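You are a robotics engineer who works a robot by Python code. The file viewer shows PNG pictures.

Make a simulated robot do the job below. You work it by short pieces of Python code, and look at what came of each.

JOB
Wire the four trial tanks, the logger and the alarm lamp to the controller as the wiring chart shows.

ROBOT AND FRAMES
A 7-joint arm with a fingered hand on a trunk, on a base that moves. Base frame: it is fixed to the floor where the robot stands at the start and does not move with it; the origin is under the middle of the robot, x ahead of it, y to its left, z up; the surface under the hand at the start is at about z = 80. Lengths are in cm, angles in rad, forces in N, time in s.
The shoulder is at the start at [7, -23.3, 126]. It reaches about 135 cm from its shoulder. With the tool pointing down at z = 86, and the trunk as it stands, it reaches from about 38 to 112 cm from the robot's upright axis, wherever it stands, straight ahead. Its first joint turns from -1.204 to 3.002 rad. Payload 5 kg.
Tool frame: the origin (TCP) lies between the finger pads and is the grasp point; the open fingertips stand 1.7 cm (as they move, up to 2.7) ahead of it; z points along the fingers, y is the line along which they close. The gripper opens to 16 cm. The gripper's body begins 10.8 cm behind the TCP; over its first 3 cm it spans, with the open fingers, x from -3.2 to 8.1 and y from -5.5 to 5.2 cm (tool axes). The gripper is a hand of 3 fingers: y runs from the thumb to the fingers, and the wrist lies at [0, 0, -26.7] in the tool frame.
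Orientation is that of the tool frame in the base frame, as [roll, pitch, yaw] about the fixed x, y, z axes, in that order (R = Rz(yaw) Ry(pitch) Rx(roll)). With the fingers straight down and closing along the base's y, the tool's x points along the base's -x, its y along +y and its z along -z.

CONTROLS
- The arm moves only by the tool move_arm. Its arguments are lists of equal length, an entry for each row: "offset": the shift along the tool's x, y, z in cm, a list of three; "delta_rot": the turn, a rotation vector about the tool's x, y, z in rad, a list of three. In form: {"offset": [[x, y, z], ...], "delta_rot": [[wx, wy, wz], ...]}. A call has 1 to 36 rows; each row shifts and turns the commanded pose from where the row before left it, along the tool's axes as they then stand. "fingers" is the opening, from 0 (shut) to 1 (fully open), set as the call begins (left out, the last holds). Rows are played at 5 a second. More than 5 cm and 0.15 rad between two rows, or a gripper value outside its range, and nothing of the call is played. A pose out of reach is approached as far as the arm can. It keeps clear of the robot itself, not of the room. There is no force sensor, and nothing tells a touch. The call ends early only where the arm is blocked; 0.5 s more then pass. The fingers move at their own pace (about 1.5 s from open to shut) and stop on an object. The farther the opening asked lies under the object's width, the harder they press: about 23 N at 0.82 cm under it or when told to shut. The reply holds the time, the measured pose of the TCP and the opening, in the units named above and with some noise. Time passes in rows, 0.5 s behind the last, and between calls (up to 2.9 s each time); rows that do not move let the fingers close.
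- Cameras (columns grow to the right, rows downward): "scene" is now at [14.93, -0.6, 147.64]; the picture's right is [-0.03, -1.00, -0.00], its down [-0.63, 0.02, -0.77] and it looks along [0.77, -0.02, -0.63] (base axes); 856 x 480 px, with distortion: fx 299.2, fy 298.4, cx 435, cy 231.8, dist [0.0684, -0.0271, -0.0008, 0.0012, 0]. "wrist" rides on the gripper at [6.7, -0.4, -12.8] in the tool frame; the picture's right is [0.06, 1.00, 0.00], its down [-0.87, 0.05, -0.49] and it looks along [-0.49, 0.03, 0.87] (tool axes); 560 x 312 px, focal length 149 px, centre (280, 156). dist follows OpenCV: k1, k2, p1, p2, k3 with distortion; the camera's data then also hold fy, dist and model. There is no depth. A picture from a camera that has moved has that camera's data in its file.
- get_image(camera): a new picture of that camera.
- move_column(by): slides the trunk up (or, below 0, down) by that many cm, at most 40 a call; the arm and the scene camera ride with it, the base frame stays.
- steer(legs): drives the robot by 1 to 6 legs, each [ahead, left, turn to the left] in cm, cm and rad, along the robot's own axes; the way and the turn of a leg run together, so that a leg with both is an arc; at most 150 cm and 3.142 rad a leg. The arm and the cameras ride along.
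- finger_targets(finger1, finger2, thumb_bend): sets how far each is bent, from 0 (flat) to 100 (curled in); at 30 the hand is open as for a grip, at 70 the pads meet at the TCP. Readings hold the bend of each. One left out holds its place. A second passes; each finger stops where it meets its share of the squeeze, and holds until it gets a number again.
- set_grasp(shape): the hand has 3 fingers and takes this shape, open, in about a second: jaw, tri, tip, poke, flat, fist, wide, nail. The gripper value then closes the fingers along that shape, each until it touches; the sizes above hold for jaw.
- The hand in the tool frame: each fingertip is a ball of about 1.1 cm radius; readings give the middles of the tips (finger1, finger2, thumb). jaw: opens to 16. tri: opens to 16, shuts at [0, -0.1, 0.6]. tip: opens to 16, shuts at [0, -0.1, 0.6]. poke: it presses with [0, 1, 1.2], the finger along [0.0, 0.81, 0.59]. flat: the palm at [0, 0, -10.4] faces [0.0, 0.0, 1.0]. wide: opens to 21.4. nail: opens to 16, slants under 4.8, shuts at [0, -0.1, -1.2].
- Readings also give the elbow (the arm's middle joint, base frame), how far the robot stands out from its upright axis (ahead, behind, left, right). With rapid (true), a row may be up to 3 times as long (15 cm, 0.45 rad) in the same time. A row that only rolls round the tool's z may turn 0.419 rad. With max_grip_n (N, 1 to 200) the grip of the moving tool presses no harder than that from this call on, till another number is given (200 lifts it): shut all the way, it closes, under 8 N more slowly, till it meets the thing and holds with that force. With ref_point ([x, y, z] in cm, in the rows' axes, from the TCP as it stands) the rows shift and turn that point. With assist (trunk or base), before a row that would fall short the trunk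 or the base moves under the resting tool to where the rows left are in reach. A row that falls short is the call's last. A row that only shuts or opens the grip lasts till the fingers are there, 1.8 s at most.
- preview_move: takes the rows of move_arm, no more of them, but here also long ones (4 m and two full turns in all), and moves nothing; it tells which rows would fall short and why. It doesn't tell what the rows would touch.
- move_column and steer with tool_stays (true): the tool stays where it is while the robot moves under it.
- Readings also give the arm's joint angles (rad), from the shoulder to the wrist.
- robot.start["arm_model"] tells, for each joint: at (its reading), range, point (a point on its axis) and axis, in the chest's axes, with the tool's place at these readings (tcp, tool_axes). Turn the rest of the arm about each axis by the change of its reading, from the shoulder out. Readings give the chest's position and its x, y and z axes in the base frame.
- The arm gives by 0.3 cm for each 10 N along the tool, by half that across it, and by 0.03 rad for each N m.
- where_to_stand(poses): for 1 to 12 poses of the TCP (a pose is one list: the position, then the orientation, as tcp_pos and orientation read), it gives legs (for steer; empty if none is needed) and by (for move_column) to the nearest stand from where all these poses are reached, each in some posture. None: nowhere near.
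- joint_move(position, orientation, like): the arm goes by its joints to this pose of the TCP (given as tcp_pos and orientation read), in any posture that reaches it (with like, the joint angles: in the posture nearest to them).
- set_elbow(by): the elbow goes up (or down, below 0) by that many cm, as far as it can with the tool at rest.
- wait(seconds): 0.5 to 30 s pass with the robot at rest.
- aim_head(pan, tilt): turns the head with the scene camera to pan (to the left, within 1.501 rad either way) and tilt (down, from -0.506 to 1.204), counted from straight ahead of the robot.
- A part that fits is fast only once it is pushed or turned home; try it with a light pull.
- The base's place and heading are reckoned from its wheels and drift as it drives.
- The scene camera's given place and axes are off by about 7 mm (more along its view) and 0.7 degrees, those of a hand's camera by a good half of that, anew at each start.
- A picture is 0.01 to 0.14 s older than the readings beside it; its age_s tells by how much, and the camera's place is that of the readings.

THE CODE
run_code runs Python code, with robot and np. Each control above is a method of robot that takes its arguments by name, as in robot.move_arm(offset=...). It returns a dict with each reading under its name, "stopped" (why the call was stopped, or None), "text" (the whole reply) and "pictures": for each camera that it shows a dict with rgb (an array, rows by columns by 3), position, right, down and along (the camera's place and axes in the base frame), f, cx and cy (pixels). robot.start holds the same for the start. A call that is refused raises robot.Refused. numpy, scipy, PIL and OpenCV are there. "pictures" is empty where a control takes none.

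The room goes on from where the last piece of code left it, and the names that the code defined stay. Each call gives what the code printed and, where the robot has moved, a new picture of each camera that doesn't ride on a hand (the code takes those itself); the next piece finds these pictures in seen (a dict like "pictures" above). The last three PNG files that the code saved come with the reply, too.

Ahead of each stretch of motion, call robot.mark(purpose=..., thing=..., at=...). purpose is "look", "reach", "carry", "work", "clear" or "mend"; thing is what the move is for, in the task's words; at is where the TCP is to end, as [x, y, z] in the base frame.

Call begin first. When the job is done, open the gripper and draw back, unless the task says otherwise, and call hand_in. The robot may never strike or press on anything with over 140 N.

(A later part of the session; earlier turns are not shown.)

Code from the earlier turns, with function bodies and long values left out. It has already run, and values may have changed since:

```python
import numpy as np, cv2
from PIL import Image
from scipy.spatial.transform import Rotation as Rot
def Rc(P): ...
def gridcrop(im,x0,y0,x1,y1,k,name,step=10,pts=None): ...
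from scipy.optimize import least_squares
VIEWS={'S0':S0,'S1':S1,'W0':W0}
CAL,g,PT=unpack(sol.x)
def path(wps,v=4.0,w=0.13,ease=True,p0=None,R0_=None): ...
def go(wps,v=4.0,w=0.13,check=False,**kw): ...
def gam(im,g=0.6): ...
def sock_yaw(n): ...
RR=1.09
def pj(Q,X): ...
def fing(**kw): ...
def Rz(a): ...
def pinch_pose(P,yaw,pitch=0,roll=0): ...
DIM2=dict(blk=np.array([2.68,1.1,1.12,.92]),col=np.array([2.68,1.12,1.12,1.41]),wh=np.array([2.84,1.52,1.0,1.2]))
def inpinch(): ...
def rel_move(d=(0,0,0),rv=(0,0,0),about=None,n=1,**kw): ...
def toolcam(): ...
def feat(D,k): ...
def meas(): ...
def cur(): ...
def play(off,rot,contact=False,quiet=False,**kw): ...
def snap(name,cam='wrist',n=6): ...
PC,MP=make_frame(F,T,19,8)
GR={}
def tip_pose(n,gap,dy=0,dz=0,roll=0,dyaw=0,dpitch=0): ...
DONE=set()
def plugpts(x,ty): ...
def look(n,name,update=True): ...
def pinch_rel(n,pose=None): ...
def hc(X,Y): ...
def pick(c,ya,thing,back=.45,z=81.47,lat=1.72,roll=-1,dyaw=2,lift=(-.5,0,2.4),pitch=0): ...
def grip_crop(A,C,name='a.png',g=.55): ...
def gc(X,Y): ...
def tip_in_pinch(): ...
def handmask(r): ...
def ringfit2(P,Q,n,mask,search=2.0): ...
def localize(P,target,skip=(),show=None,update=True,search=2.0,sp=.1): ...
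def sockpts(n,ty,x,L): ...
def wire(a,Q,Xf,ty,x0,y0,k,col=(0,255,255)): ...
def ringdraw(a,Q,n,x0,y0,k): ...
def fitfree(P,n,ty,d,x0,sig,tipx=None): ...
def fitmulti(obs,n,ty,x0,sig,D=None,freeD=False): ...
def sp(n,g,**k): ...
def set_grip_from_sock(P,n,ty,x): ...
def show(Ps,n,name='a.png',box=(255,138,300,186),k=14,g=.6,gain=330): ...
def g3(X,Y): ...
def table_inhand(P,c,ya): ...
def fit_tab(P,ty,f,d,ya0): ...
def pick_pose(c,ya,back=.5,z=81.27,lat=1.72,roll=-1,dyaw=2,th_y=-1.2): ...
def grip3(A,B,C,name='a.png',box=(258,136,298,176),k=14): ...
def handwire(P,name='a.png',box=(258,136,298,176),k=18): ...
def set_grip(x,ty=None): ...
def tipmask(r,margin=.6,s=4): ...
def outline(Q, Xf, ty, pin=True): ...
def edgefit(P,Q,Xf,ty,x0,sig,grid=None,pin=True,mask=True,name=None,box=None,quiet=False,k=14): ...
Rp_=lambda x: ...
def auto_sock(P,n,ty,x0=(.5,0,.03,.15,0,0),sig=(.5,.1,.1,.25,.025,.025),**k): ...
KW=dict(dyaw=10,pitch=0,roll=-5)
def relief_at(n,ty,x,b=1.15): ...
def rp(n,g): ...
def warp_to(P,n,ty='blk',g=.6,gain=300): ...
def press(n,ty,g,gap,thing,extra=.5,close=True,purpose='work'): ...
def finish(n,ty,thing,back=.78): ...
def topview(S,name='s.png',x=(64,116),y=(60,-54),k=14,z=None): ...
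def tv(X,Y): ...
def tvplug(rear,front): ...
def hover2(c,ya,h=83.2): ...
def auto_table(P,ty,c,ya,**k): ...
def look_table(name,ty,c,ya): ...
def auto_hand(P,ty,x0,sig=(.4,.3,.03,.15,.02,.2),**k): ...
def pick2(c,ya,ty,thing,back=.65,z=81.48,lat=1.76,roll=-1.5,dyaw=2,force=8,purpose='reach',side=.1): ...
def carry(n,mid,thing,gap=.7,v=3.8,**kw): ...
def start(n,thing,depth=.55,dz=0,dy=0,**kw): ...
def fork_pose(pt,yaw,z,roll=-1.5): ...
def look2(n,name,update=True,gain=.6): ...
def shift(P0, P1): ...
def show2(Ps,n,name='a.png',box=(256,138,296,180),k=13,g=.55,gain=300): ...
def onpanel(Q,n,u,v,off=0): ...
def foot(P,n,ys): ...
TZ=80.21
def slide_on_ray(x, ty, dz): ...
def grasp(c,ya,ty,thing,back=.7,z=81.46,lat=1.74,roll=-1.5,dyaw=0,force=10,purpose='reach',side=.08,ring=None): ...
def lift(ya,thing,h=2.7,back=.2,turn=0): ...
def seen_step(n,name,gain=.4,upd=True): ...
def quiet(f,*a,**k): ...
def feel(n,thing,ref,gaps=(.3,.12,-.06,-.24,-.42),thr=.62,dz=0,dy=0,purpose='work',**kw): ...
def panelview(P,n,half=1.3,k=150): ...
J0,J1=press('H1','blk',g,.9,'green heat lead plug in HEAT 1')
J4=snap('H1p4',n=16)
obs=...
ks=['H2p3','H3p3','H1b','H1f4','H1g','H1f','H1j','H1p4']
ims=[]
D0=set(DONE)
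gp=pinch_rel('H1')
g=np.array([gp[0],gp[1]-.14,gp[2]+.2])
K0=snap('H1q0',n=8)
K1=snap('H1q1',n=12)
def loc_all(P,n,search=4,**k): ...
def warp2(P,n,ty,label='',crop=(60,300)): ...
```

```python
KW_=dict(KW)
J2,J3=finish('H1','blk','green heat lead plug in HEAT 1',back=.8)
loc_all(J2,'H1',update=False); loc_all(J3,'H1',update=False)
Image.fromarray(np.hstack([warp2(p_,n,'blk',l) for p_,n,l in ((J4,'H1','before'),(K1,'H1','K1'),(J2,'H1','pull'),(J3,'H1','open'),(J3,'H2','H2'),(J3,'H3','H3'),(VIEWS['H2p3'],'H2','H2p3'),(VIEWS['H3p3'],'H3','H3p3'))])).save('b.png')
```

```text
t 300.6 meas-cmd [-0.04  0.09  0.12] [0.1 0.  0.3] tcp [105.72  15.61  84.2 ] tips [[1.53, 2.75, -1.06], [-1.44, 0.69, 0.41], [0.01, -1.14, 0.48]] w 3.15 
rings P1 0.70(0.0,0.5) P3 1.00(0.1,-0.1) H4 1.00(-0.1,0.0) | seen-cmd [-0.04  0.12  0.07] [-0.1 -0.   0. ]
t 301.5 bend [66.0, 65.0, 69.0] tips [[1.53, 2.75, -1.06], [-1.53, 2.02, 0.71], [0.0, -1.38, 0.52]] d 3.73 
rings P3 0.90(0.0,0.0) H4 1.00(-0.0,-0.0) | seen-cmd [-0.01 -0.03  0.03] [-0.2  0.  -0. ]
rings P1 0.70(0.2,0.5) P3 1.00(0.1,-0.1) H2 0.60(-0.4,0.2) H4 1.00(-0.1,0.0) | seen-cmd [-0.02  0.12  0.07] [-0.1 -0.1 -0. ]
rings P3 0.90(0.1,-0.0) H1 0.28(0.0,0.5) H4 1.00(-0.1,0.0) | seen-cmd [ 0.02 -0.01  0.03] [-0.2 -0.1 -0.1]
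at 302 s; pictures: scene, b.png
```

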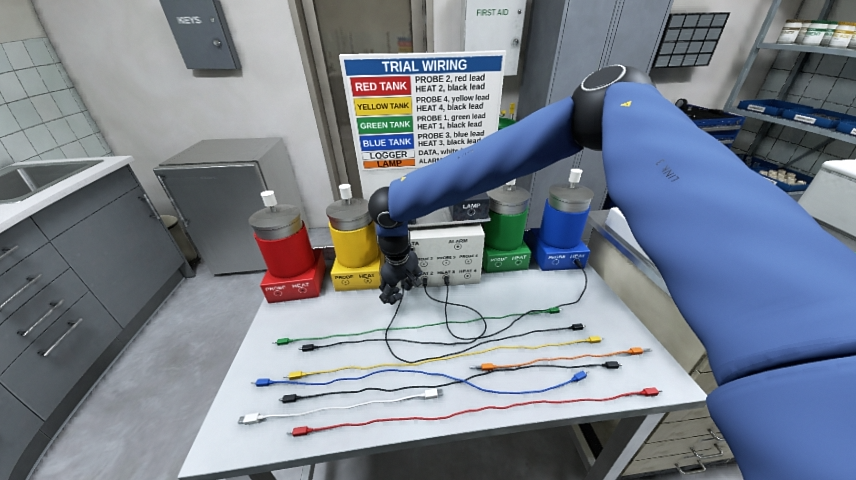

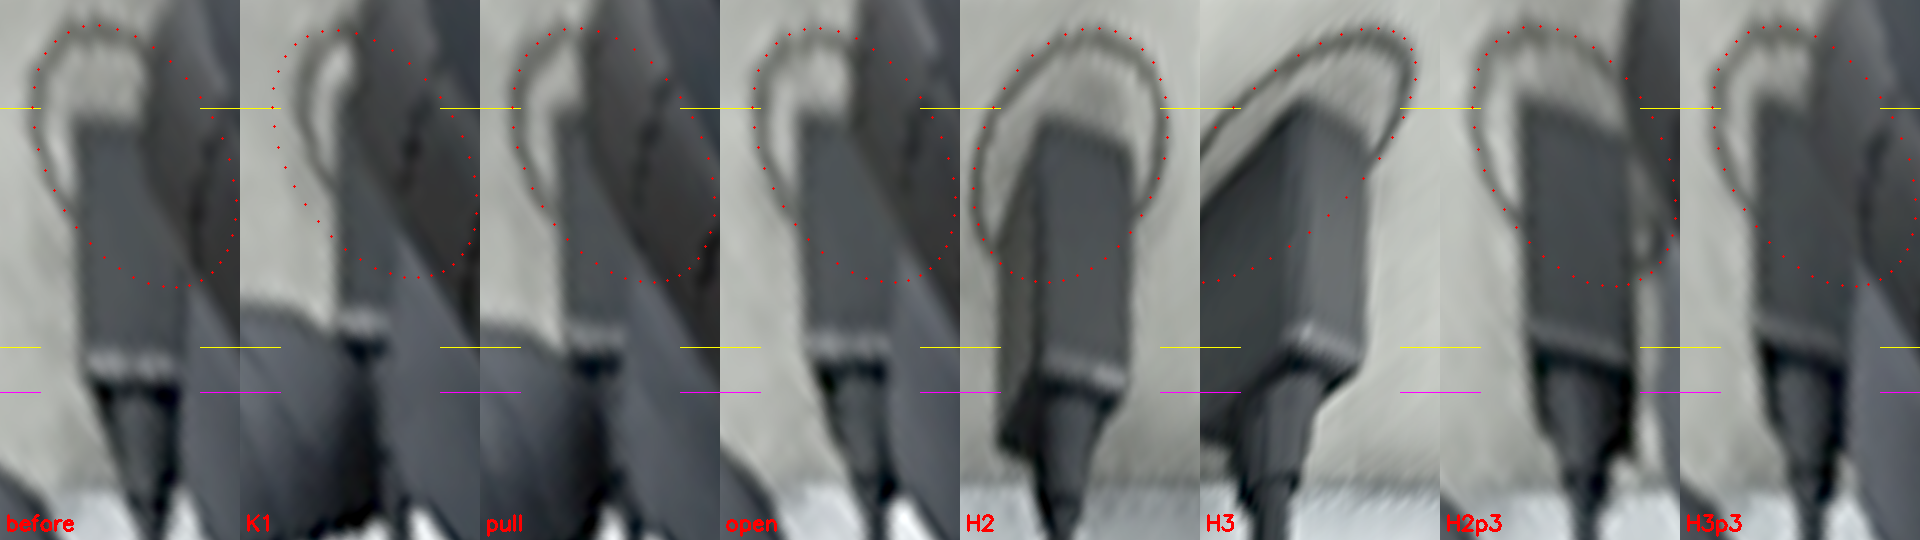

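```python
g=np.array([-3.92,.02,-.1]); tg=rp('H2',g)
robot.mark(purpose='mend',thing='red heat lead plug in HEAT 2',at=tg[0].round(1).tolist())
p,R=cur()
go([(p+[0,0,1.9],R),((p+tg[0])/2+[-.3,0,3.0],R),(tg[0]+[0,0,1.9],tg[1]),tg+(1.0,)],v=2.2,contact=True)
P=snap('H2q',n=8); loc_all(P,'H2',update=False); print(pinch_rel('H2'),pinch_rel('H2',P['true']))
Image.fromarray(np.hstack([warp2(P,n,'blk',n,crop=(0,360)) for n in ('H2','H3')])).save('b.png')
```

```text
t 303.4 meas-cmd [-0.04 -0.06  0.09] [ 0.3 -0.   0.3] tcp [105.25   8.67  84.02] tips [[1.53, 2.75, -1.06], [-1.53, 2.02, 0.71], [0.0, -1.38, 0.52]] w 3.29 
rings P1 1.00(0.0,0.1) P2 0.71(0.2,0.0) P4 1.00(0.1,-0.1) H2 0.31(-0.3,0.1) H4 1.00(-0.6,-0.0) | seen-cmd [-0.05  0.06 -0.02] [ 0.2  0.  -0. ]
[-3.92  0.16 -0.3 ] [-3.97  0.21 -0.32]
at 303 s; pictures: scene, b.png
```

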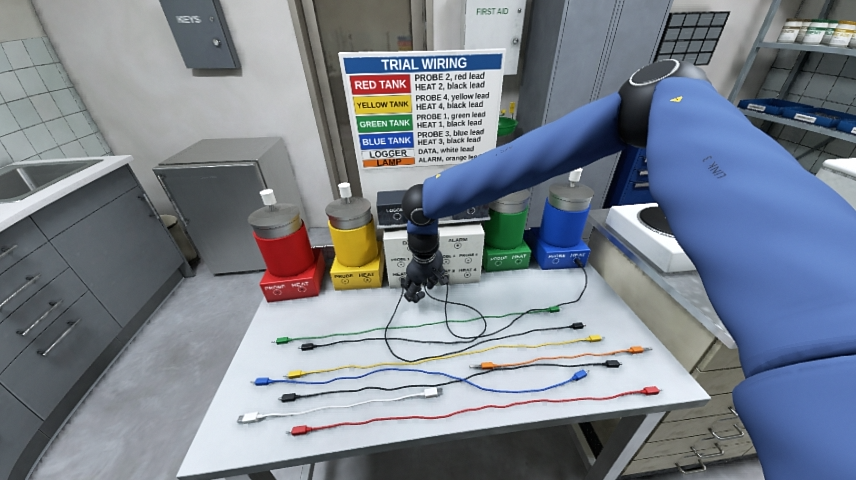

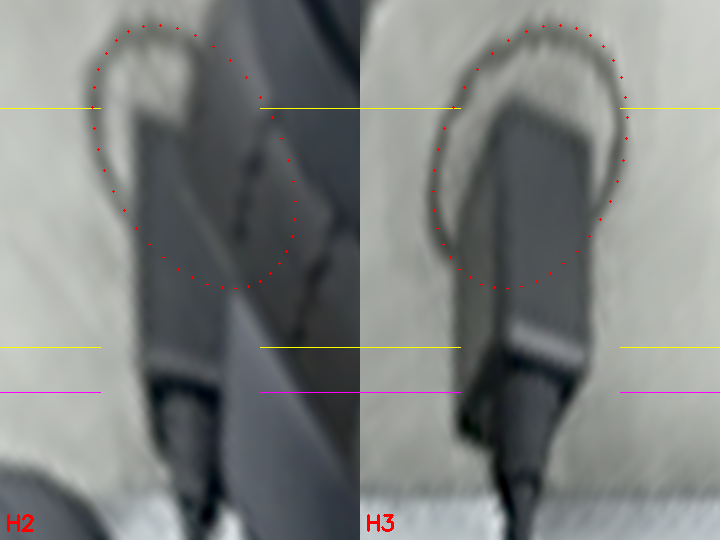

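```python
def press(n,ty,g,gap,thing,extra=.65,close=True,purpose='work',yz=(-.05,.05),v=.28):
    g=np.array(g,float); robot.mark(purpose=purpose,thing='press '+thing+' home',at=rp(n,[g[0]+gap+extra,*yz])[0].round(1).tolist())
    if close:
        if np.linalg.norm(rp(n,g)[0]-cur()[0])>.1: go([rp(n,g)],v=.9,w=.08,contact=True,max_grip_n=200)
        fing(finger2=72,thumb_bend=71)
    J0=snap(n+'p0',n=6); loc_all(J0,n,update=False)
    go([rp(n,[g[0]+.2,*yz]),rp(n,[g[0]+gap+extra,*yz])],v=v,contact=True,max_grip_n=200)
    J1=snap(n+'p1',n=8); loc_all(J1,n,update=False,search=6,sp=.25); print(inpinch().tolist(),pinch_rel(n),pinch_rel(n,J1['true']))
    return J0,J1
gp=pinch_rel('H2'); g=np.array([gp[0],gp[1]-.14,gp[2]+.2])
J0,J1=press('H2','blk',g,.1,'red heat lead plug in HEAT 2',extra=.75,purpose='mend')
J2,J3=finish('H2','blk','red heat lead plug in HEAT 2',back=.8); loc_all(J2,'H2',update=False); loc_all(J3,'H2',update=False)
Image.fromarray(np.hstack([warp2(p_,'H2','blk',l) for p_,l in ((P,'before'),(J0,'J0'),(J1,'J1'),(J2,'pull'),(J3,'open'))])).save('b.png')
S=snap('S',cam='scene',n=6); topview(S,x=(80,112),y=(58,10),k=30)
```

```text
t 304.6 bend [66.0, 71.0, 70.0] tips [[1.53, 2.75, -1.06], [-1.55, 0.81, 0.47], [0.02, -0.99, 0.51]] d 2.39 
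rings P1 1.00(0.0,0.1) P2 0.67(0.4,0.2) P3 0.61(-0.9,-0.3) P4 1.00(0.1,-0.0) H4 1.00(-0.5,-0.0) | seen-cmd [-0.1   0.07  0.04] [0.3 0.1 0.2]
t 306.1 meas-cmd [-0.48  0.    0.09] [0.2 0.2 0.6] tcp [106.1    8.56  84.17] tips [[1.53, 2.75, -1.06], [-1.45, 1.07, 0.33], [-0.03, -0.96, 0.43]] w 2.9 
rings P1 1.00(0.0,-0.0) P2 0.60(0.0,0.5) P4 0.75(1.7,-0.2) H4 1.00(-0.3,-0.0) | seen-cmd [-0.49  0.13  0.01] [0. 0. 0.]
[[-3.5, 1.56, 0.51], [0.17, 1.19, 0.31], [-0.28, -1.23, 0.05]] [-3.07  0.09 -0.15] [-3.57  0.2  -0.14]
t 307.2 meas-cmd [ 0.04 -0.04  0.09] [ 0.4 -0.   0.4] tcp [105.3    8.6   84.17] tips [[1.53, 2.75, -1.06], [-1.52, 0.73, 0.55], [-0.05, -1.21, 0.38]] w 3.06 
rings P1 1.00(-0.0,0.1) P2 0.71(0.1,0.1) P4 1.00(0.1,-0.0) H4 1.00(-0.6,-0.0) GP 0.66(0.0,0.9) | seen-cmd [-0.    0.1   0.06] [0.2 0.  0. ]
t 308.2 bend [66.0, 65.0, 69.0] tips [[1.53, 2.75, -1.06], [-1.5, 2.11, 0.73], [0.02, -1.39, 0.49]] d 3.82 
rings P1 1.00(-0.0,0.1) P2 0.71(0.1,0.1) P4 1.00(0.1,-0.0) H4 1.00(-0.8,-0.0) GP 0.66(-0.0,0.8) | seen-cmd [-0.06  0.08  0.07] [0.2 0.  0. ]
rings P1 1.00(-0.0,0.1) P2 0.71(0.1,0.1) P4 1.00(0.1,-0.0) H4 1.00(-0.6,-0.0) GP 0.66(0.0,0.9) | seen-cmd [-0.    0.1   0.06] [0.2 0.  0. ]
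rings P1 1.00(-0.0,0.1) P2 0.71(0.1,0.1) P4 1.00(0.1,-0.0) H4 1.00(-0.8,-0.0) GP 0.66(-0.0,0.8) | seen-cmd [-0.06  0.08  0.07] [0.2 0.  0. ]
at 308 s; pictures: scene, b.png, s.png
```

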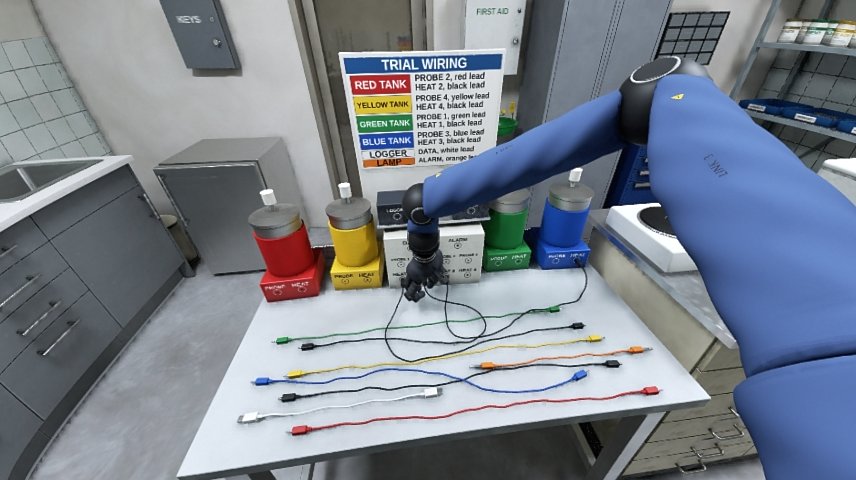

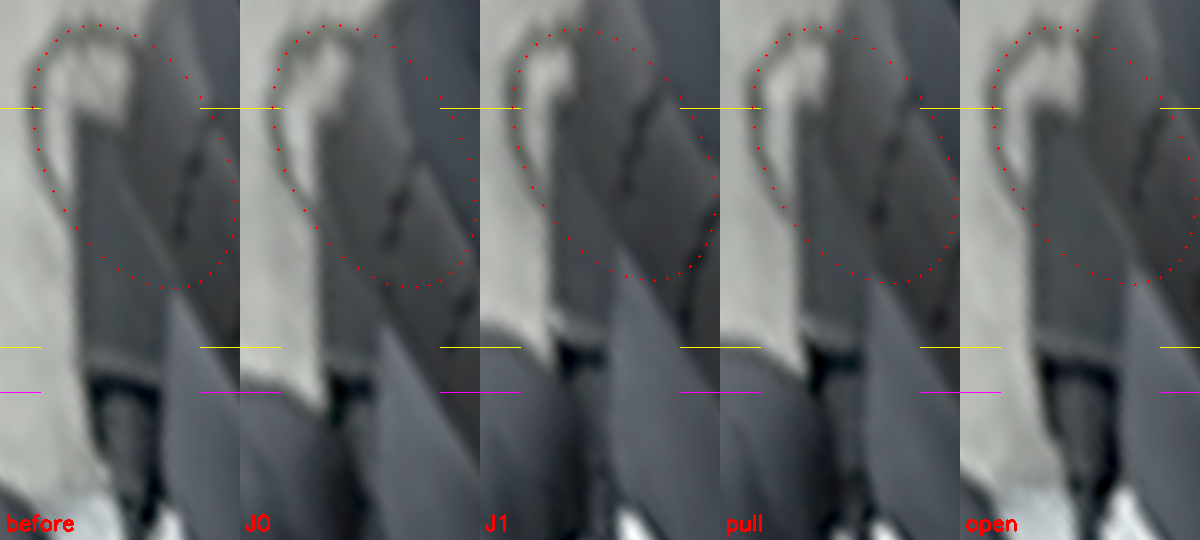

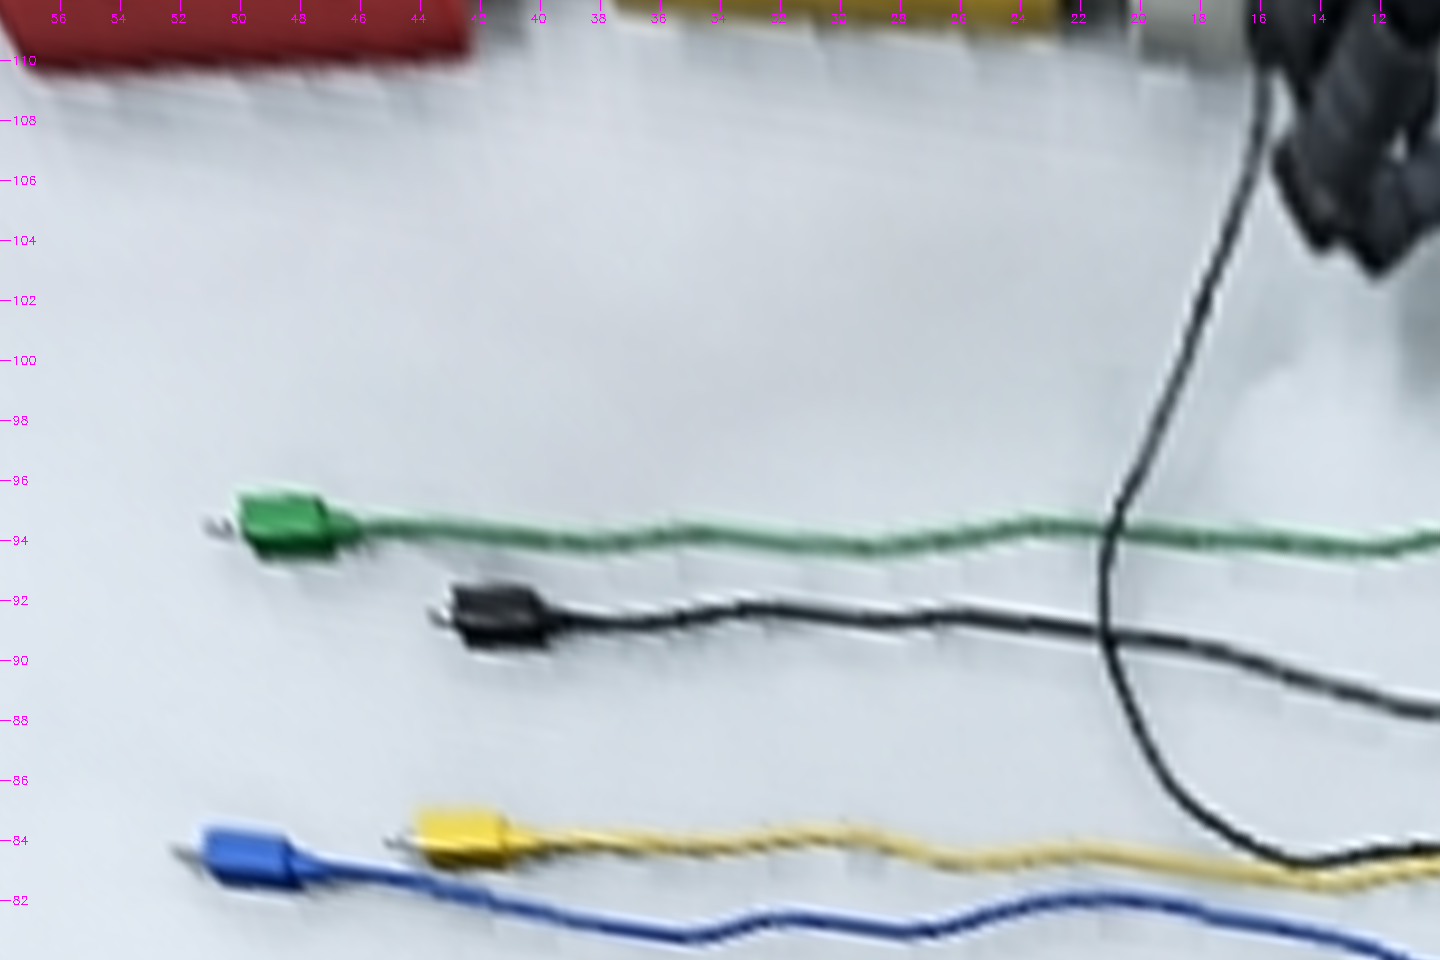

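```python
def slerpR(R0,R1,t): return R0@Rot.from_rotvec(t*Rot.from_matrix(R0.T@R1).as_rotvec()).as_matrix()
def pp(pose): return pose[0]+pose[1]@PC
def pose_at(X,R): return np.array(X,float)-R@PC,R
def transit(c,ya,thing,zc=88.,up=2.0,h=83.2,v=4.2,via=None,purpose='reach',dry=False):
    tg=hover2(c,ya,h); p,R=cur(); X0=pp((p,R)); X1=pp(tg); R1=tg[1]
    zc=max(zc,X0[2]+up+1.2); d=X1-X0
    w=[pose_at(X0+[-.15,0,up],R)+(1.6,)]
    if via is None:
        A=X0+.22*d; A[0]=min(A[0],X0[0]-4); A[2]=zc; B=X0+.8*d; B[2]=max(X1[2]+3.5,min(zc,X1[2]+.25*(zc-X1[2])+3))
        w+=[pose_at(A,slerpR(R,R1,.15)),pose_at(B,slerpR(R,R1,.85))]
    else: w+=[pose_at(X,slerpR(R,R1,t)) for X,t in via]
    w+=[tg+(2.6,)]
    off,rot=path(w,v=v,w=.135); pv=robot.preview_move(offset=off[:36],delta_rot=rot[:36])['text']; print(len(off),'rows')
    if 'every row is in reach' not in pv or dry: print(pv); return False
    robot.mark(purpose=purpose,thing=thing,at=tg[0].round(1).tolist()); play(off,rot); return True
c=np.array([94.45,48.45,TZ+.56]); ya=90
if transit(c,ya,'green lead plug'):
    P,c,ya=look_table('Gh','col',c,ya); print(inpinch().tolist())
```

```text
17 rows
t 312.1 meas-cmd [-0.21 -0.13  0.07] [ 0.  -0.2  0.3] tcp [95.14 47.03 83.5 ] tips [[1.53, 2.75, -1.06], [-1.52, 2.11, 0.55], [0.02, -1.39, 0.49]] w 3.3 
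edges 62/78 rms 0.29 plug [94.42 48.44] yaw 90.6 sd [0.012 0.038 0.01 ]
[[-3.5, 1.56, 0.51], [-0.09, 2.18, -0.01], [-0.14, -1.65, 0.03]]
at 312 s; pictures: scene, a.png
```

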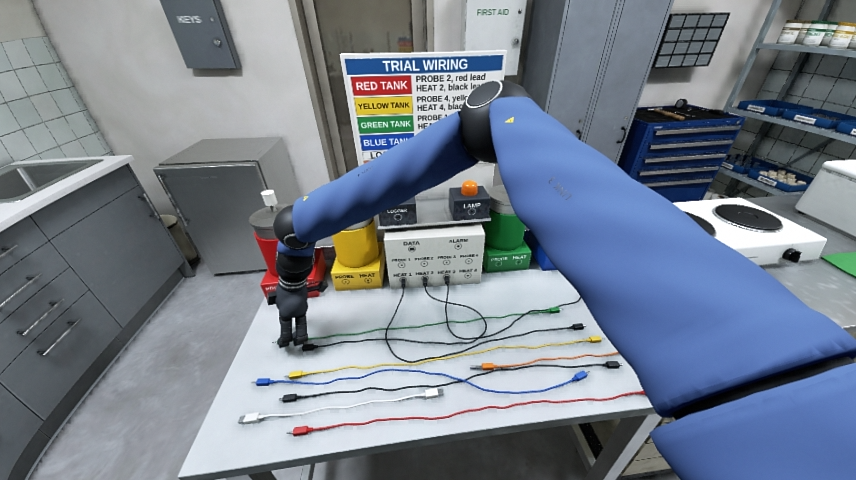

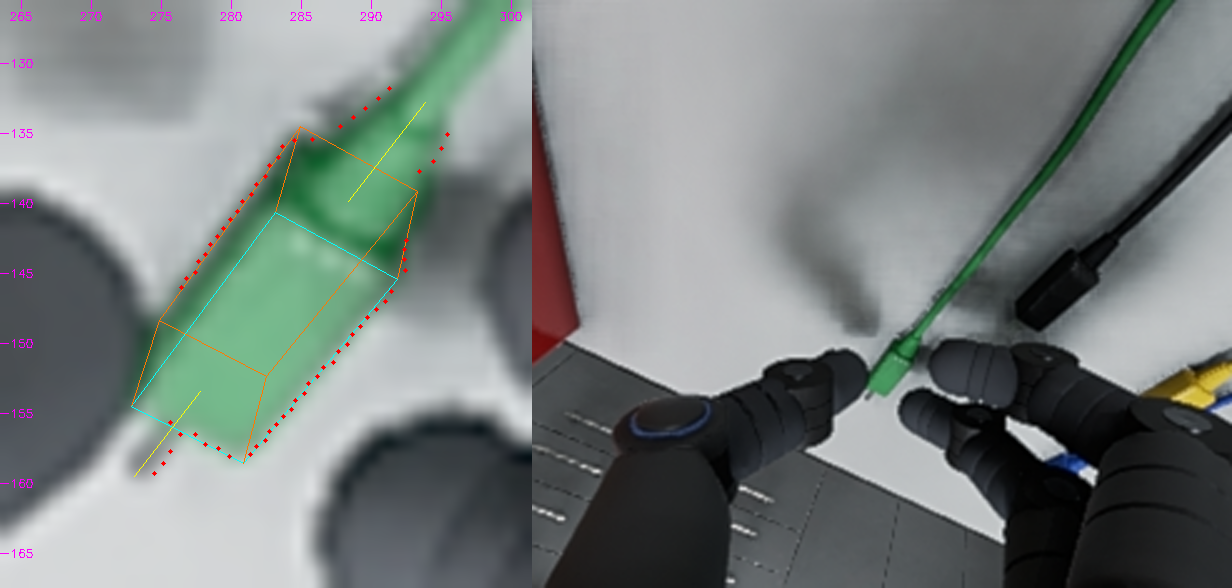

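```python
A,B,zp,ok=grasp(c,ya,'col','green lead plug',back=.72,z=81.44,lat=1.76,dyaw=1,force=8)
print(ok,inpinch().tolist())
if ok:
    C0=lift(ya,'green lead plug',h=2.7,back=.2,turn=-6)
    x=auto_hand(C0,'col',[.6,-.1,zp-.02,-.08,0,0]); 
    Image.fromarray(np.hstack([gridcrop(gam(p_['rgb'],.6),258,136,296,178,14,None,step=5) for p_ in (A,B)]+[C0['fitim']])).save('a.png'); print(inpinch().tolist())
```

```text
t 313.3 meas-cmd [ 0.02 -0.03  0.09] [0.3 0.4 0.2] tcp [94.92 47.04 81.71] tips [[1.53, 2.75, -1.06], [-1.5, 2.03, 0.55], [0.02, -1.39, 0.49]] w 3.3 
tips z [81.935 81.429 81.54 ]
t 314.6 bend [66.0, 69.0, 67.0] tips [[1.53, 2.75, -1.06], [-1.47, 1.43, 0.43], [0.06, -1.68, 0.38]] d 3.47 
finger stuck
t 315.4 meas-cmd [ 0.13 -0.07 -0.02] [0.2 0.2 0.1] tcp [94.92 47.04 81.83] tips [[1.57, 2.85, -1.14], [-1.47, 1.43, 0.43], [0.03, -1.47, 0.61]] w 3.29 
t 316.3 bend [66.0, 70.0, 69.0] tips [[1.49, 2.75, -1.07], [-1.5, 1.29, 0.36], [-0.01, -1.47, 0.5]] d 3.14 
hand z [81.83 81.73 81.73] plug z in pinch -0.66
True [[-3.47, 1.58, 0.53], [0.14, 1.42, 0.27], [-0.08, -1.71, 0.04]]
t 317.6 meas-cmd [-0.07 -0.06 -0.12] [-0.   0.4  0.3] tcp [94.89 46.46 84.46] tips [[1.49, 2.75, -1.07], [-1.5, 1.29, 0.36], [-0.01, -1.47, 0.5]] w 3.38 
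t 317.6 bend [66.0, 70.0, 69.0] tips [[1.49, 2.75, -1.07], [-1.5, 1.29, 0.36], [-0.01, -1.47, 0.5]] d 3.14 
edges 44/79 rms 0.21 in hand [ 0.84 -0.07 -0.68] [-3.4  0.  11.6] sd [0.05 0.02 0.03] [0.7 1.  2.2]
[[-3.47, 1.58, 0.53], [0.14, 1.42, 0.27], [-0.08, -1.71, 0.04]]
at 318 s; pictures: scene, a.png
```

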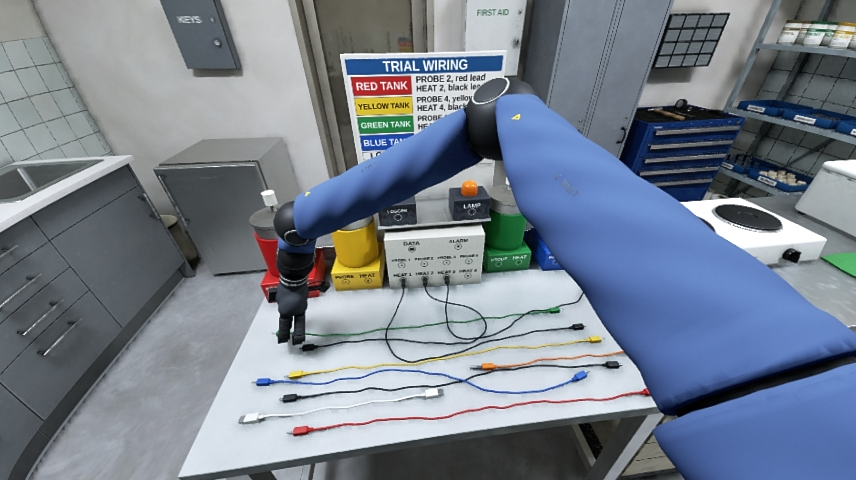

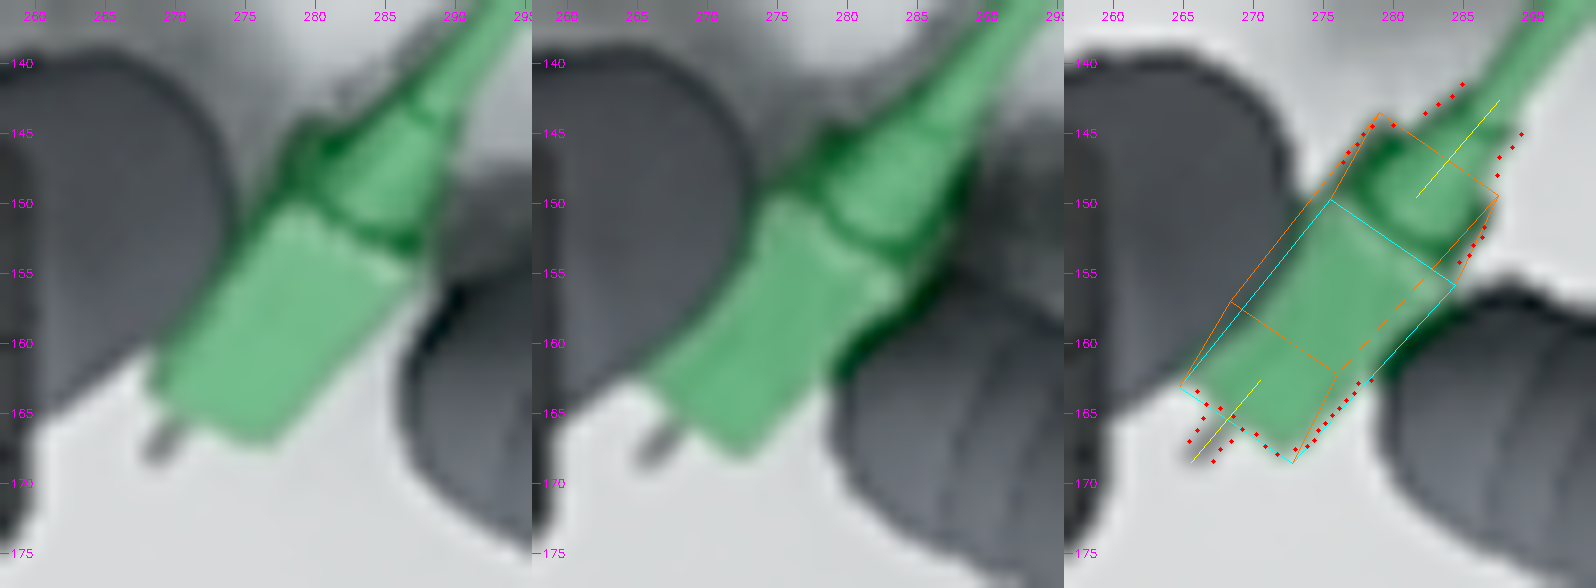

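```python
set_grip(x,'col')
Pg=VIEWS['Gh']; c2,ya2=auto_table(Pg,'blk',[91.5,41.35],90); f1=Pg['fitim']
c3,ya3=auto_table(C0,'blk',c2[:2],ya2); f2=C0['fitim']
Image.fromarray(np.hstack([f1,f2])).save('a.png')
```

```text
tip in pinch [ 3.58 -0.23 -0.68]
edges 64/81 rms 0.40 plug [91.42 41.44] yaw 88.1 sd [0.011 0.018 0.009]
edges 82/82 rms 0.39 plug [91.47 41.48] yaw 88.6 sd [0.01  0.016 0.008]
at 318 s; pictures: a.png
```

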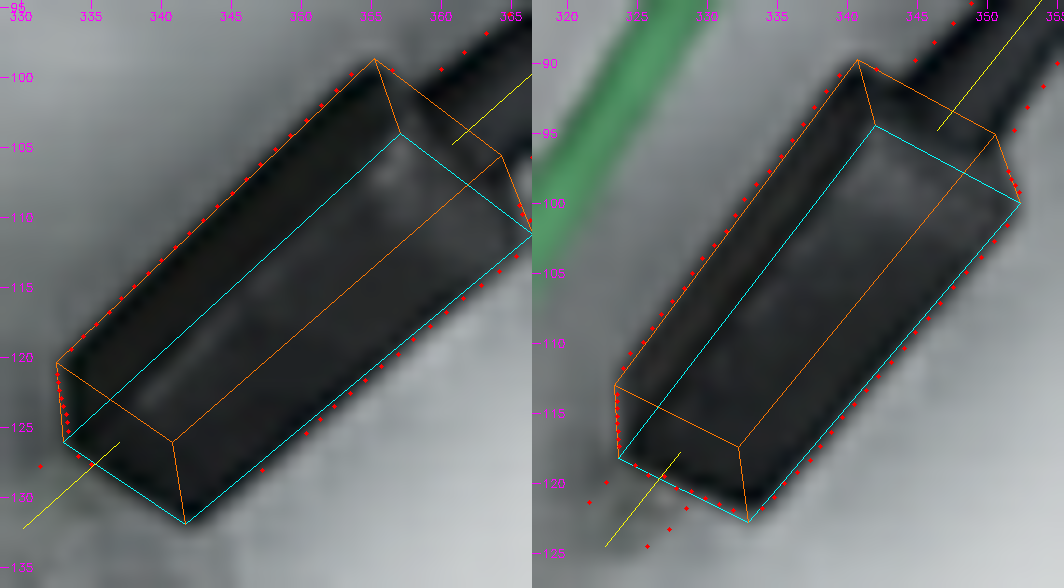

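```python
def anvil(c2,ya2,ty2,thing,sink=1.08,ahead=.45,roll=-3.5,top=None,mid=None,purpose='carry'):
    x=GR['x']; H=DIM2[GR['ty']][2]; a=Rz(ya2)[:,0]; Rp=Rz(ya2-np.degrees(x[3]))@Rot.from_euler('x',roll,degrees=True).as_matrix(); R=Rp@MP.T
    ctr=np.array([c2[0],c2[1],(top or TZ+DIM2[ty2][2])+H/2])+ahead*a; X=ctr-Rp@x[:3]; tg=pose_at(X-[0,0,sink],R)
    robot.mark(purpose=purpose,thing=thing+', firming the grip on the way',at=tg[0].round(1).tolist())
    go((mid or [])+[pose_at(X+[0,0,1.1],R),pose_at(X+[0,0,.2],R)+(.9,),tg+(.42,)],v=3.2,w=.12,contact=True)
    P=snap('An',n=6); pz=np.mean([pp(meas())[2]-.05 for _ in range(4)]); zp=ctr[2]-pz; print('plug z in pinch %.2f'%zp,inpinch().tolist(),'lag %.2f'%(pz-X[2]+sink))
    x1=x.copy(); x1[2]=zp; x1[4]=0; x1[5]=np.radians(-roll); x1=auto_hand(P,GR['ty'],x1,sig=(.3,.3,.03,.1,.02,.1)); return P,x1
An,x1=anvil([91.46,41.47],88.4,'blk','green lead plug')
Image.fromarray(np.hstack([gridcrop(gam(p_['rgb'],.6),258,136,296,178,14,None,step=5) for p_ in (C0,An)]+[An['fitim']])).save('a.png')
```

```text
t 319.5 meas-cmd [ 0.09 -0.21  0.09] [-0.   0.3  0. ] tcp [91.75 40.29 81.71] tips [[1.49, 2.75, -1.07], [-1.45, 1.17, 0.28], [-0.03, -1.43, 0.54]] w 3.25 
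plug z in pinch 0.37 [[-3.47, 1.58, 0.53], [0.11, 1.29, 0.35], [-0.06, -1.66, 0.01]] lag 0.04
edges 37/75 rms 0.31 in hand [ 1.13 -0.29  0.38] [-8.5  0.2 -7.7] sd [0.07 0.02 0.03] [1.  1.2 5.2]
at 320 s; pictures: scene, a.png
```

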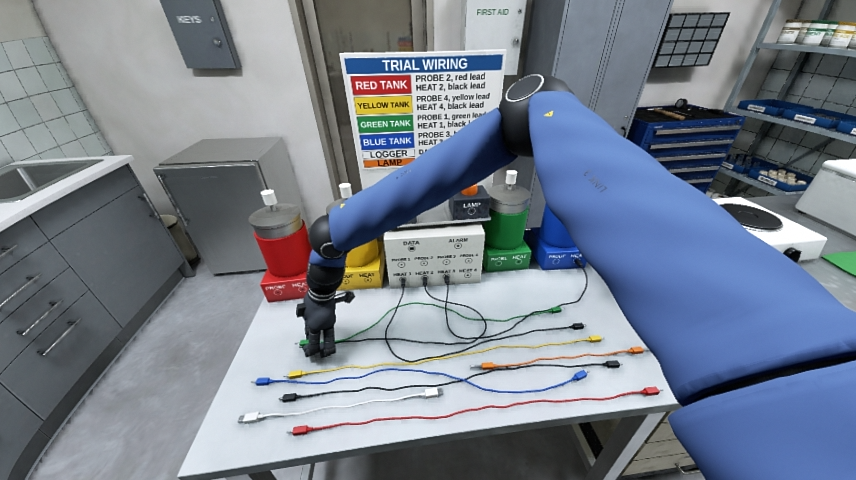

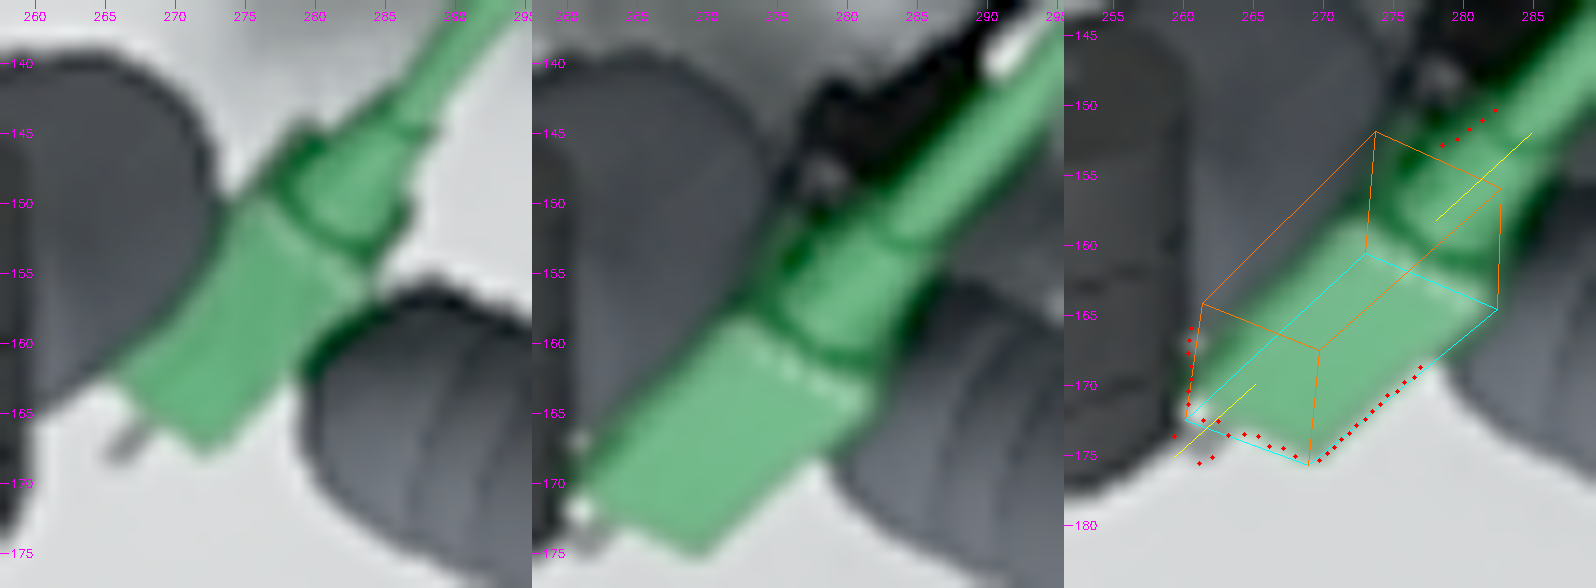

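```python
def handpts(x,L): return PC+(x[:3]+np.array(L,float)@Rot.from_euler('ZYX',[x[3],-x[4],x[5]]).as_matrix().T)@MP.T
def fit_hand(d,ty,x0,sig=(.4,.3,.05,.15,.03,.2),P=None,k=14):
    D=DIM2[ty]; L=np.array([feat(D,k_) for k_ in d]); U=np.array(list(d.values())); x0=np.array(x0,float)
    s=least_squares(lambda x:np.r_[((pj(toolcam(),handpts(x,L))-U)/.4).ravel(),(x-x0)/np.array(sig)],x0); x=s.x; sd=np.sqrt(np.diag(np.linalg.inv(s.jac.T@s.jac)))
    print('in hand',x[:3].round(2),np.degrees(x[3:]).round(1),'sd',sd[:3].round(2),np.degrees(sd[3:]).round(1),'res',(s.fun[:-6]*.4).round(1))
    if P is not None:
        c0=pj(toolcam(),handpts(x,[[0,0,0]]))[0].round().astype(int); box=(c0[0]-19,c0[1]-21,c0[0]+19,c0[1]+21)
        P['fitim']=wire(gridcrop(gam(P['rgb'],.6),*box,k,None,step=5),toolcam(),lambda L:handpts(x,L),ty,box[0],box[1],k)
    return x
d={(-1,-1,1):(272,157.8),(-1,1,1):(281.8,164),(1,1,1):(269.4,175.6),(1,-1,1):(260.6,170.3),'t':(260.8,174.7),'r':(284.8,150.8)}
xa=fit_hand(d,'col',[.85,-.1,.37,-.06,0,.06],P=An); fa=An['fitim']
xb=fit_hand(d,'col',[.85,-.1,.2,-.06,0,.06],sig=(.4,.3,.5,.15,.2,.2),P=An)
Image.fromarray(np.hstack([fa,An['fitim']])).save('a.png')
```

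```text
in hand [ 0.96 -0.27  0.37] [-5.8 -0.6  6.5] sd [0.06 0.03 0.05] [0.6 0.7 2.2] res [ 0.2  0.2 -0.1 -0.1 -0.3 -0.  -0.1  0.1  0.3 -0.   0.  -0.2]
in hand [ 0.94 -0.27  0.38] [-5.8 -0.7  6.4] sd [0.22 0.06 0.18] [0.7 1.1 2.2] res [ 0.2  0.2 -0.1 -0.1 -0.3 -0.1 -0.1  0.1  0.3 -0.   0.  -0.2]
at 320 s; pictures: a.png
```

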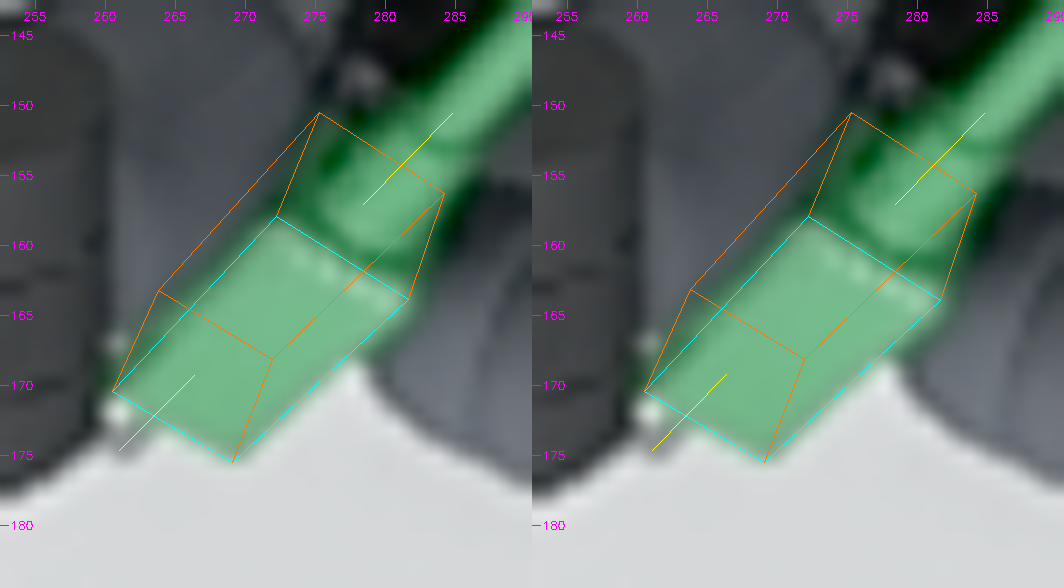

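```python
set_grip(xa,'col')
robot.mark(purpose='carry',thing='green lead plug, firming the grip',at=cur()[0].round(1).tolist())
rel_move([0,0,.03],contact=True,max_grip_n=200); fing(finger2=73,thumb_bend=71)
An2=snap('An2',n=8); print(inpinch().tolist())
Image.fromarray(np.hstack([gridcrop(gam(p_['rgb'],.6),254,142,294,184,14,None,step=5) for p_ in (An,An2)])).save('a.png')
```

```text
tip in pinch [ 3.69 -0.54  0.34]
t 320.2 meas-cmd [-0.01 -0.14  0.01] [-0.1  0.3 -0. ] tcp [91.75 40.29 81.74] tips [[1.49, 2.75, -1.07], [-1.52, 1.04, 0.3], [-0.06, -1.59, 0.47]] w 3.49 
t 321.1 bend [65.0, 68.0, 71.0] tips [[1.47, 2.93, -1.11], [-1.62, 1.46, 0.71], [-0.05, -0.94, 0.44]] d 2.88 
[[-3.53, 1.75, 0.55], [0.29, 1.62, -0.04], [-0.26, -1.21, 0.04]]
at 321 s; pictures: scene, a.png
```

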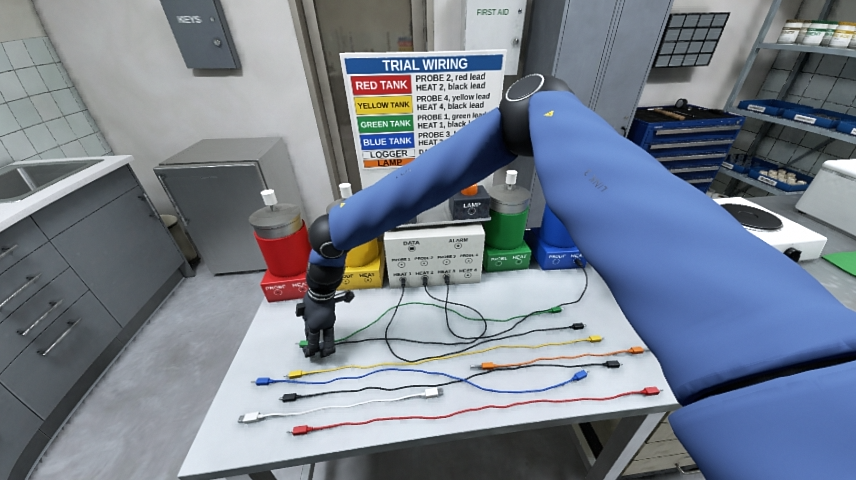

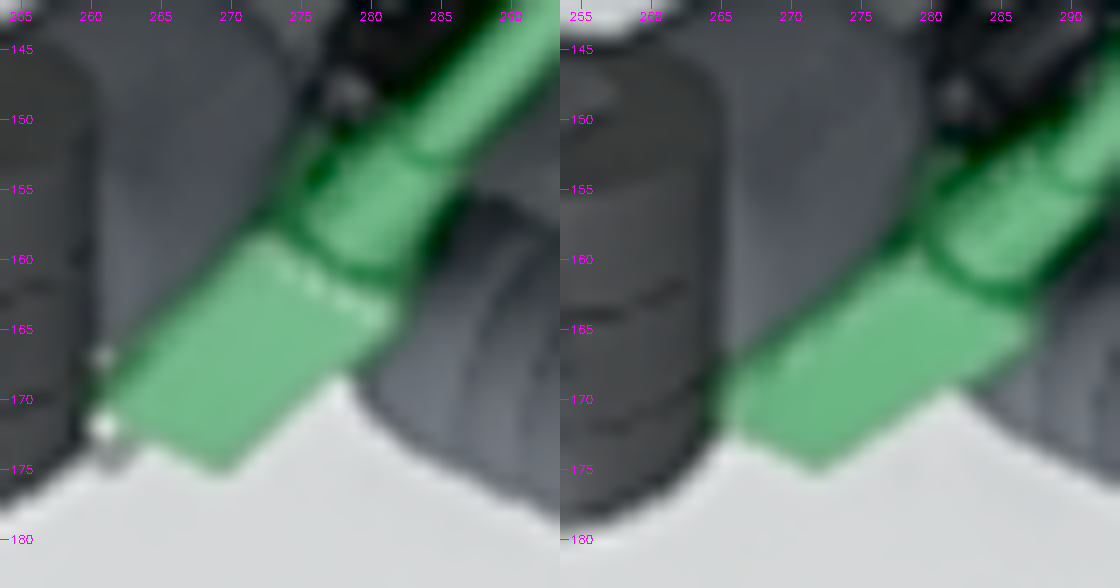

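```python
d={(-1,-1,1):(278,159.6),(-1,1,1):(287.8,165.6),(1,1,1):(272,175.5),'r':(291.8,153.2)}
xa=fit_hand(d,'col',[.96,.1,.34,-.2,0,.0],sig=(.3,.3,.05,.2,.03,.2),P=An2); Image.fromarray(An2['fitim']).save('a.png')
```

```text
in hand [0.83 0.15 0.34] [-12.2  -1.1   2.1] sd [0.07 0.04 0.05] [1.  1.1 3.1] res [ 0.6  0.1 -0.5 -0.   0.   0.1 -0.1 -0.2]
at 321 s; pictures: a.png
```

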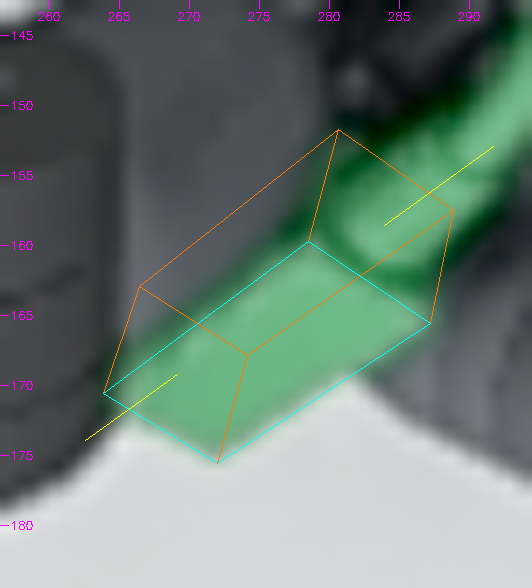

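```python
set_grip(xa,'col'); S=snap('S',cam='scene',n=6); topview(S)
for n in ('P1','P2','P3','P4','H4'): print(n,PT[n],np.degrees(sock_yaw(n)))
```

```text
tip in pinch [ 3.51 -0.43  0.29]
P1 [110.249  15.765  89.983] -2.7183410223371403
P2 [109.911   8.754  89.978] -2.7183410223371403
P3 [109.582   1.745  89.975] -2.7183410223371403
P4 [109.242  -5.256  89.971] -2.7183410223371403
H4 [109.246  -5.256  83.97 ] -2.7183410223371403
at 321 s; pictures: s.png
```

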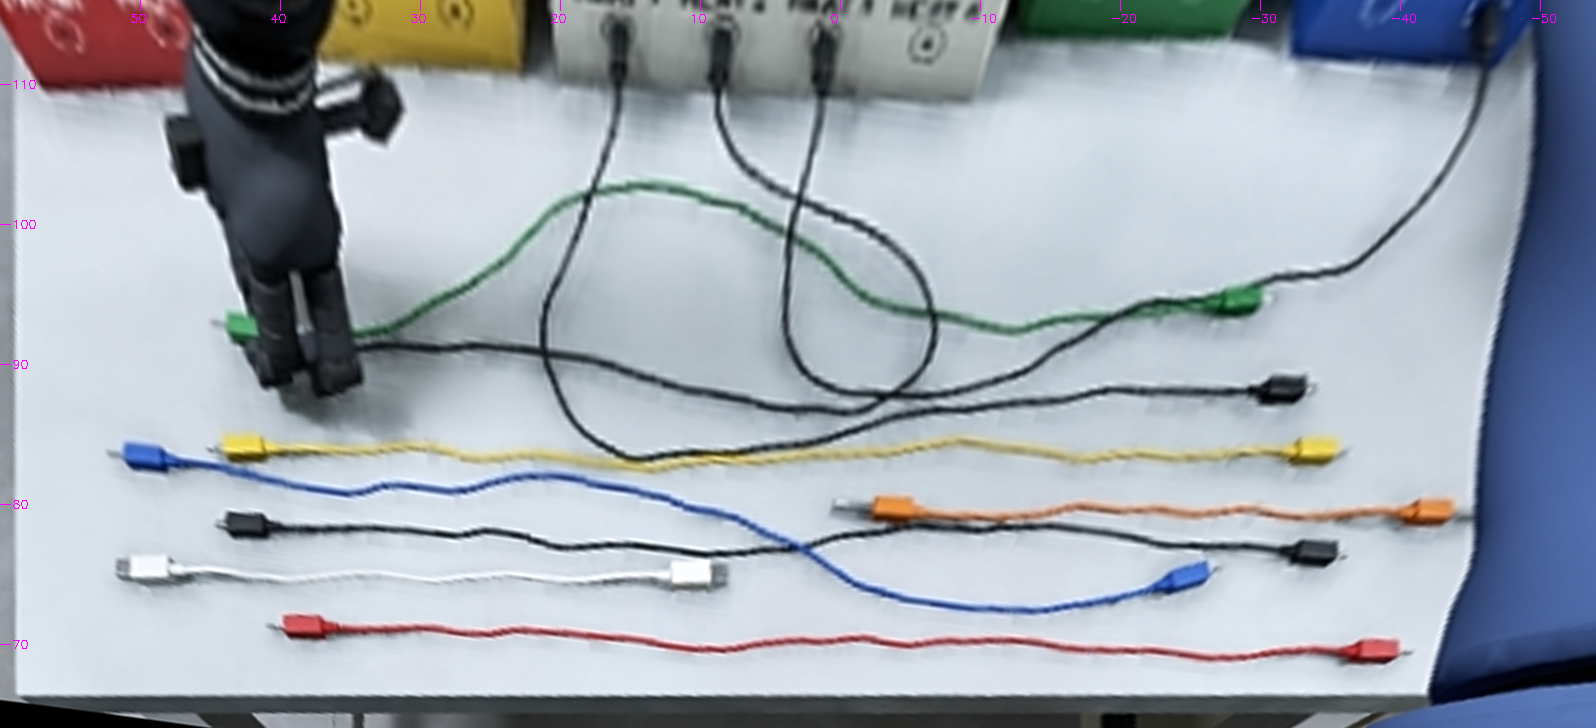

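```python
def Rhand(yaw,pitch=0,roll=0): return pinch_pose([0,0,0],yaw,pitch,roll)[1]
def carry2(n,mid,thing,gap=.7,v=3.8,pre=(3.2,1.0),**kw):
    robot.mark(purpose='carry',thing=thing,at=tip_pose(n,gap,**kw)[0].round(1).tolist())
    wps=mid+[tip_pose(n,pre[0],dz=pre[1],**kw),tip_pose(n,gap,**kw)+(1.3,)]
    off,rot=path(wps,v=v,w=.135); pv=robot.preview_move(offset=off[:36],delta_rot=rot[:36])['text']; print(len(off),'rows')
    if 'every row is in reach' not in pv: print(pv); return None
    play(off,rot); return look(n,n+'a')
def handview(P,n=None,k=14,box=None,x=None,g=.6,gain=None):
    x=GR['x'] if x is None else x
    if box is None: c0=pj(toolcam(),handpts(x,[[.6,0,0]]))[0].round().astype(int); box=(c0[0]-19,c0[1]-22,c0[0]+23,c0[1]+20)
    im=gam(P['rgb'],g) if gain is None else np.clip((P['rgb']/255.)**g*gain,0,255).astype(np.uint8)
    a=gridcrop(im,*box,k,None,step=5); f=lambda p:(int(round((p[0]-box[0]+.5)*k)),int(round((p[1]-box[1]+.5)*k)))
    for i,p in enumerate(plugpts(x,GR['ty'])): cv2.circle(a,f(p),2,(255,255,0) if i==5 else (0,255,255),-1)
    if n and 'Q' in P: ringdraw(a,P['Q'],n,box[0],box[1],k); cv2.drawMarker(a,f(pj(P['Q'],PT[n])[0]),(255,0,0),cv2.MARKER_CROSS,9,1)
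    return a
def hv(Ps,n=None,name='a.png',**k): Image.fromarray(np.hstack([handview(P,n,**k) for P in Ps])).save(name)
p,R=cur(); X=pp((p,R))
mid=[pose_at(X+[0,-.2,2.0],R)+(1.4,),pose_at([94,35,88],Rhand(72)),pose_at([98,24,91],Rhand(36))]
P=carry2('P1',mid,'green lead plug to PROBE 1'); hv([An2,P],'P1'); print(inpinch().tolist())
```

```text
16 rows
t 324.8 meas-cmd [ 0.06 -0.02 -0.13] [0.1 0.3 0.2] tcp [105.34  15.13  89.82] tips [[1.47, 2.93, -1.11], [-1.45, 1.43, 0.6], [-0.03, -0.76, 0.34]] w 2.78 
rings P1 0.44(0.0,0.5) P2 0.71(-0.3,-0.4) P3 1.00(0.1,0.0) H4 1.00(-0.0,-0.0) | seen-cmd [-0.01 -0.04  0.03] [-0.   0.  -0.1]
tip [-0.65 -0.05 -0.11] [ 0.1 -0.2  0.1]
[[-3.53, 1.75, 0.55], [0.12, 1.53, 0.01], [-0.38, -1.05, 0.11]]
at 325 s; pictures: scene, a.png
```

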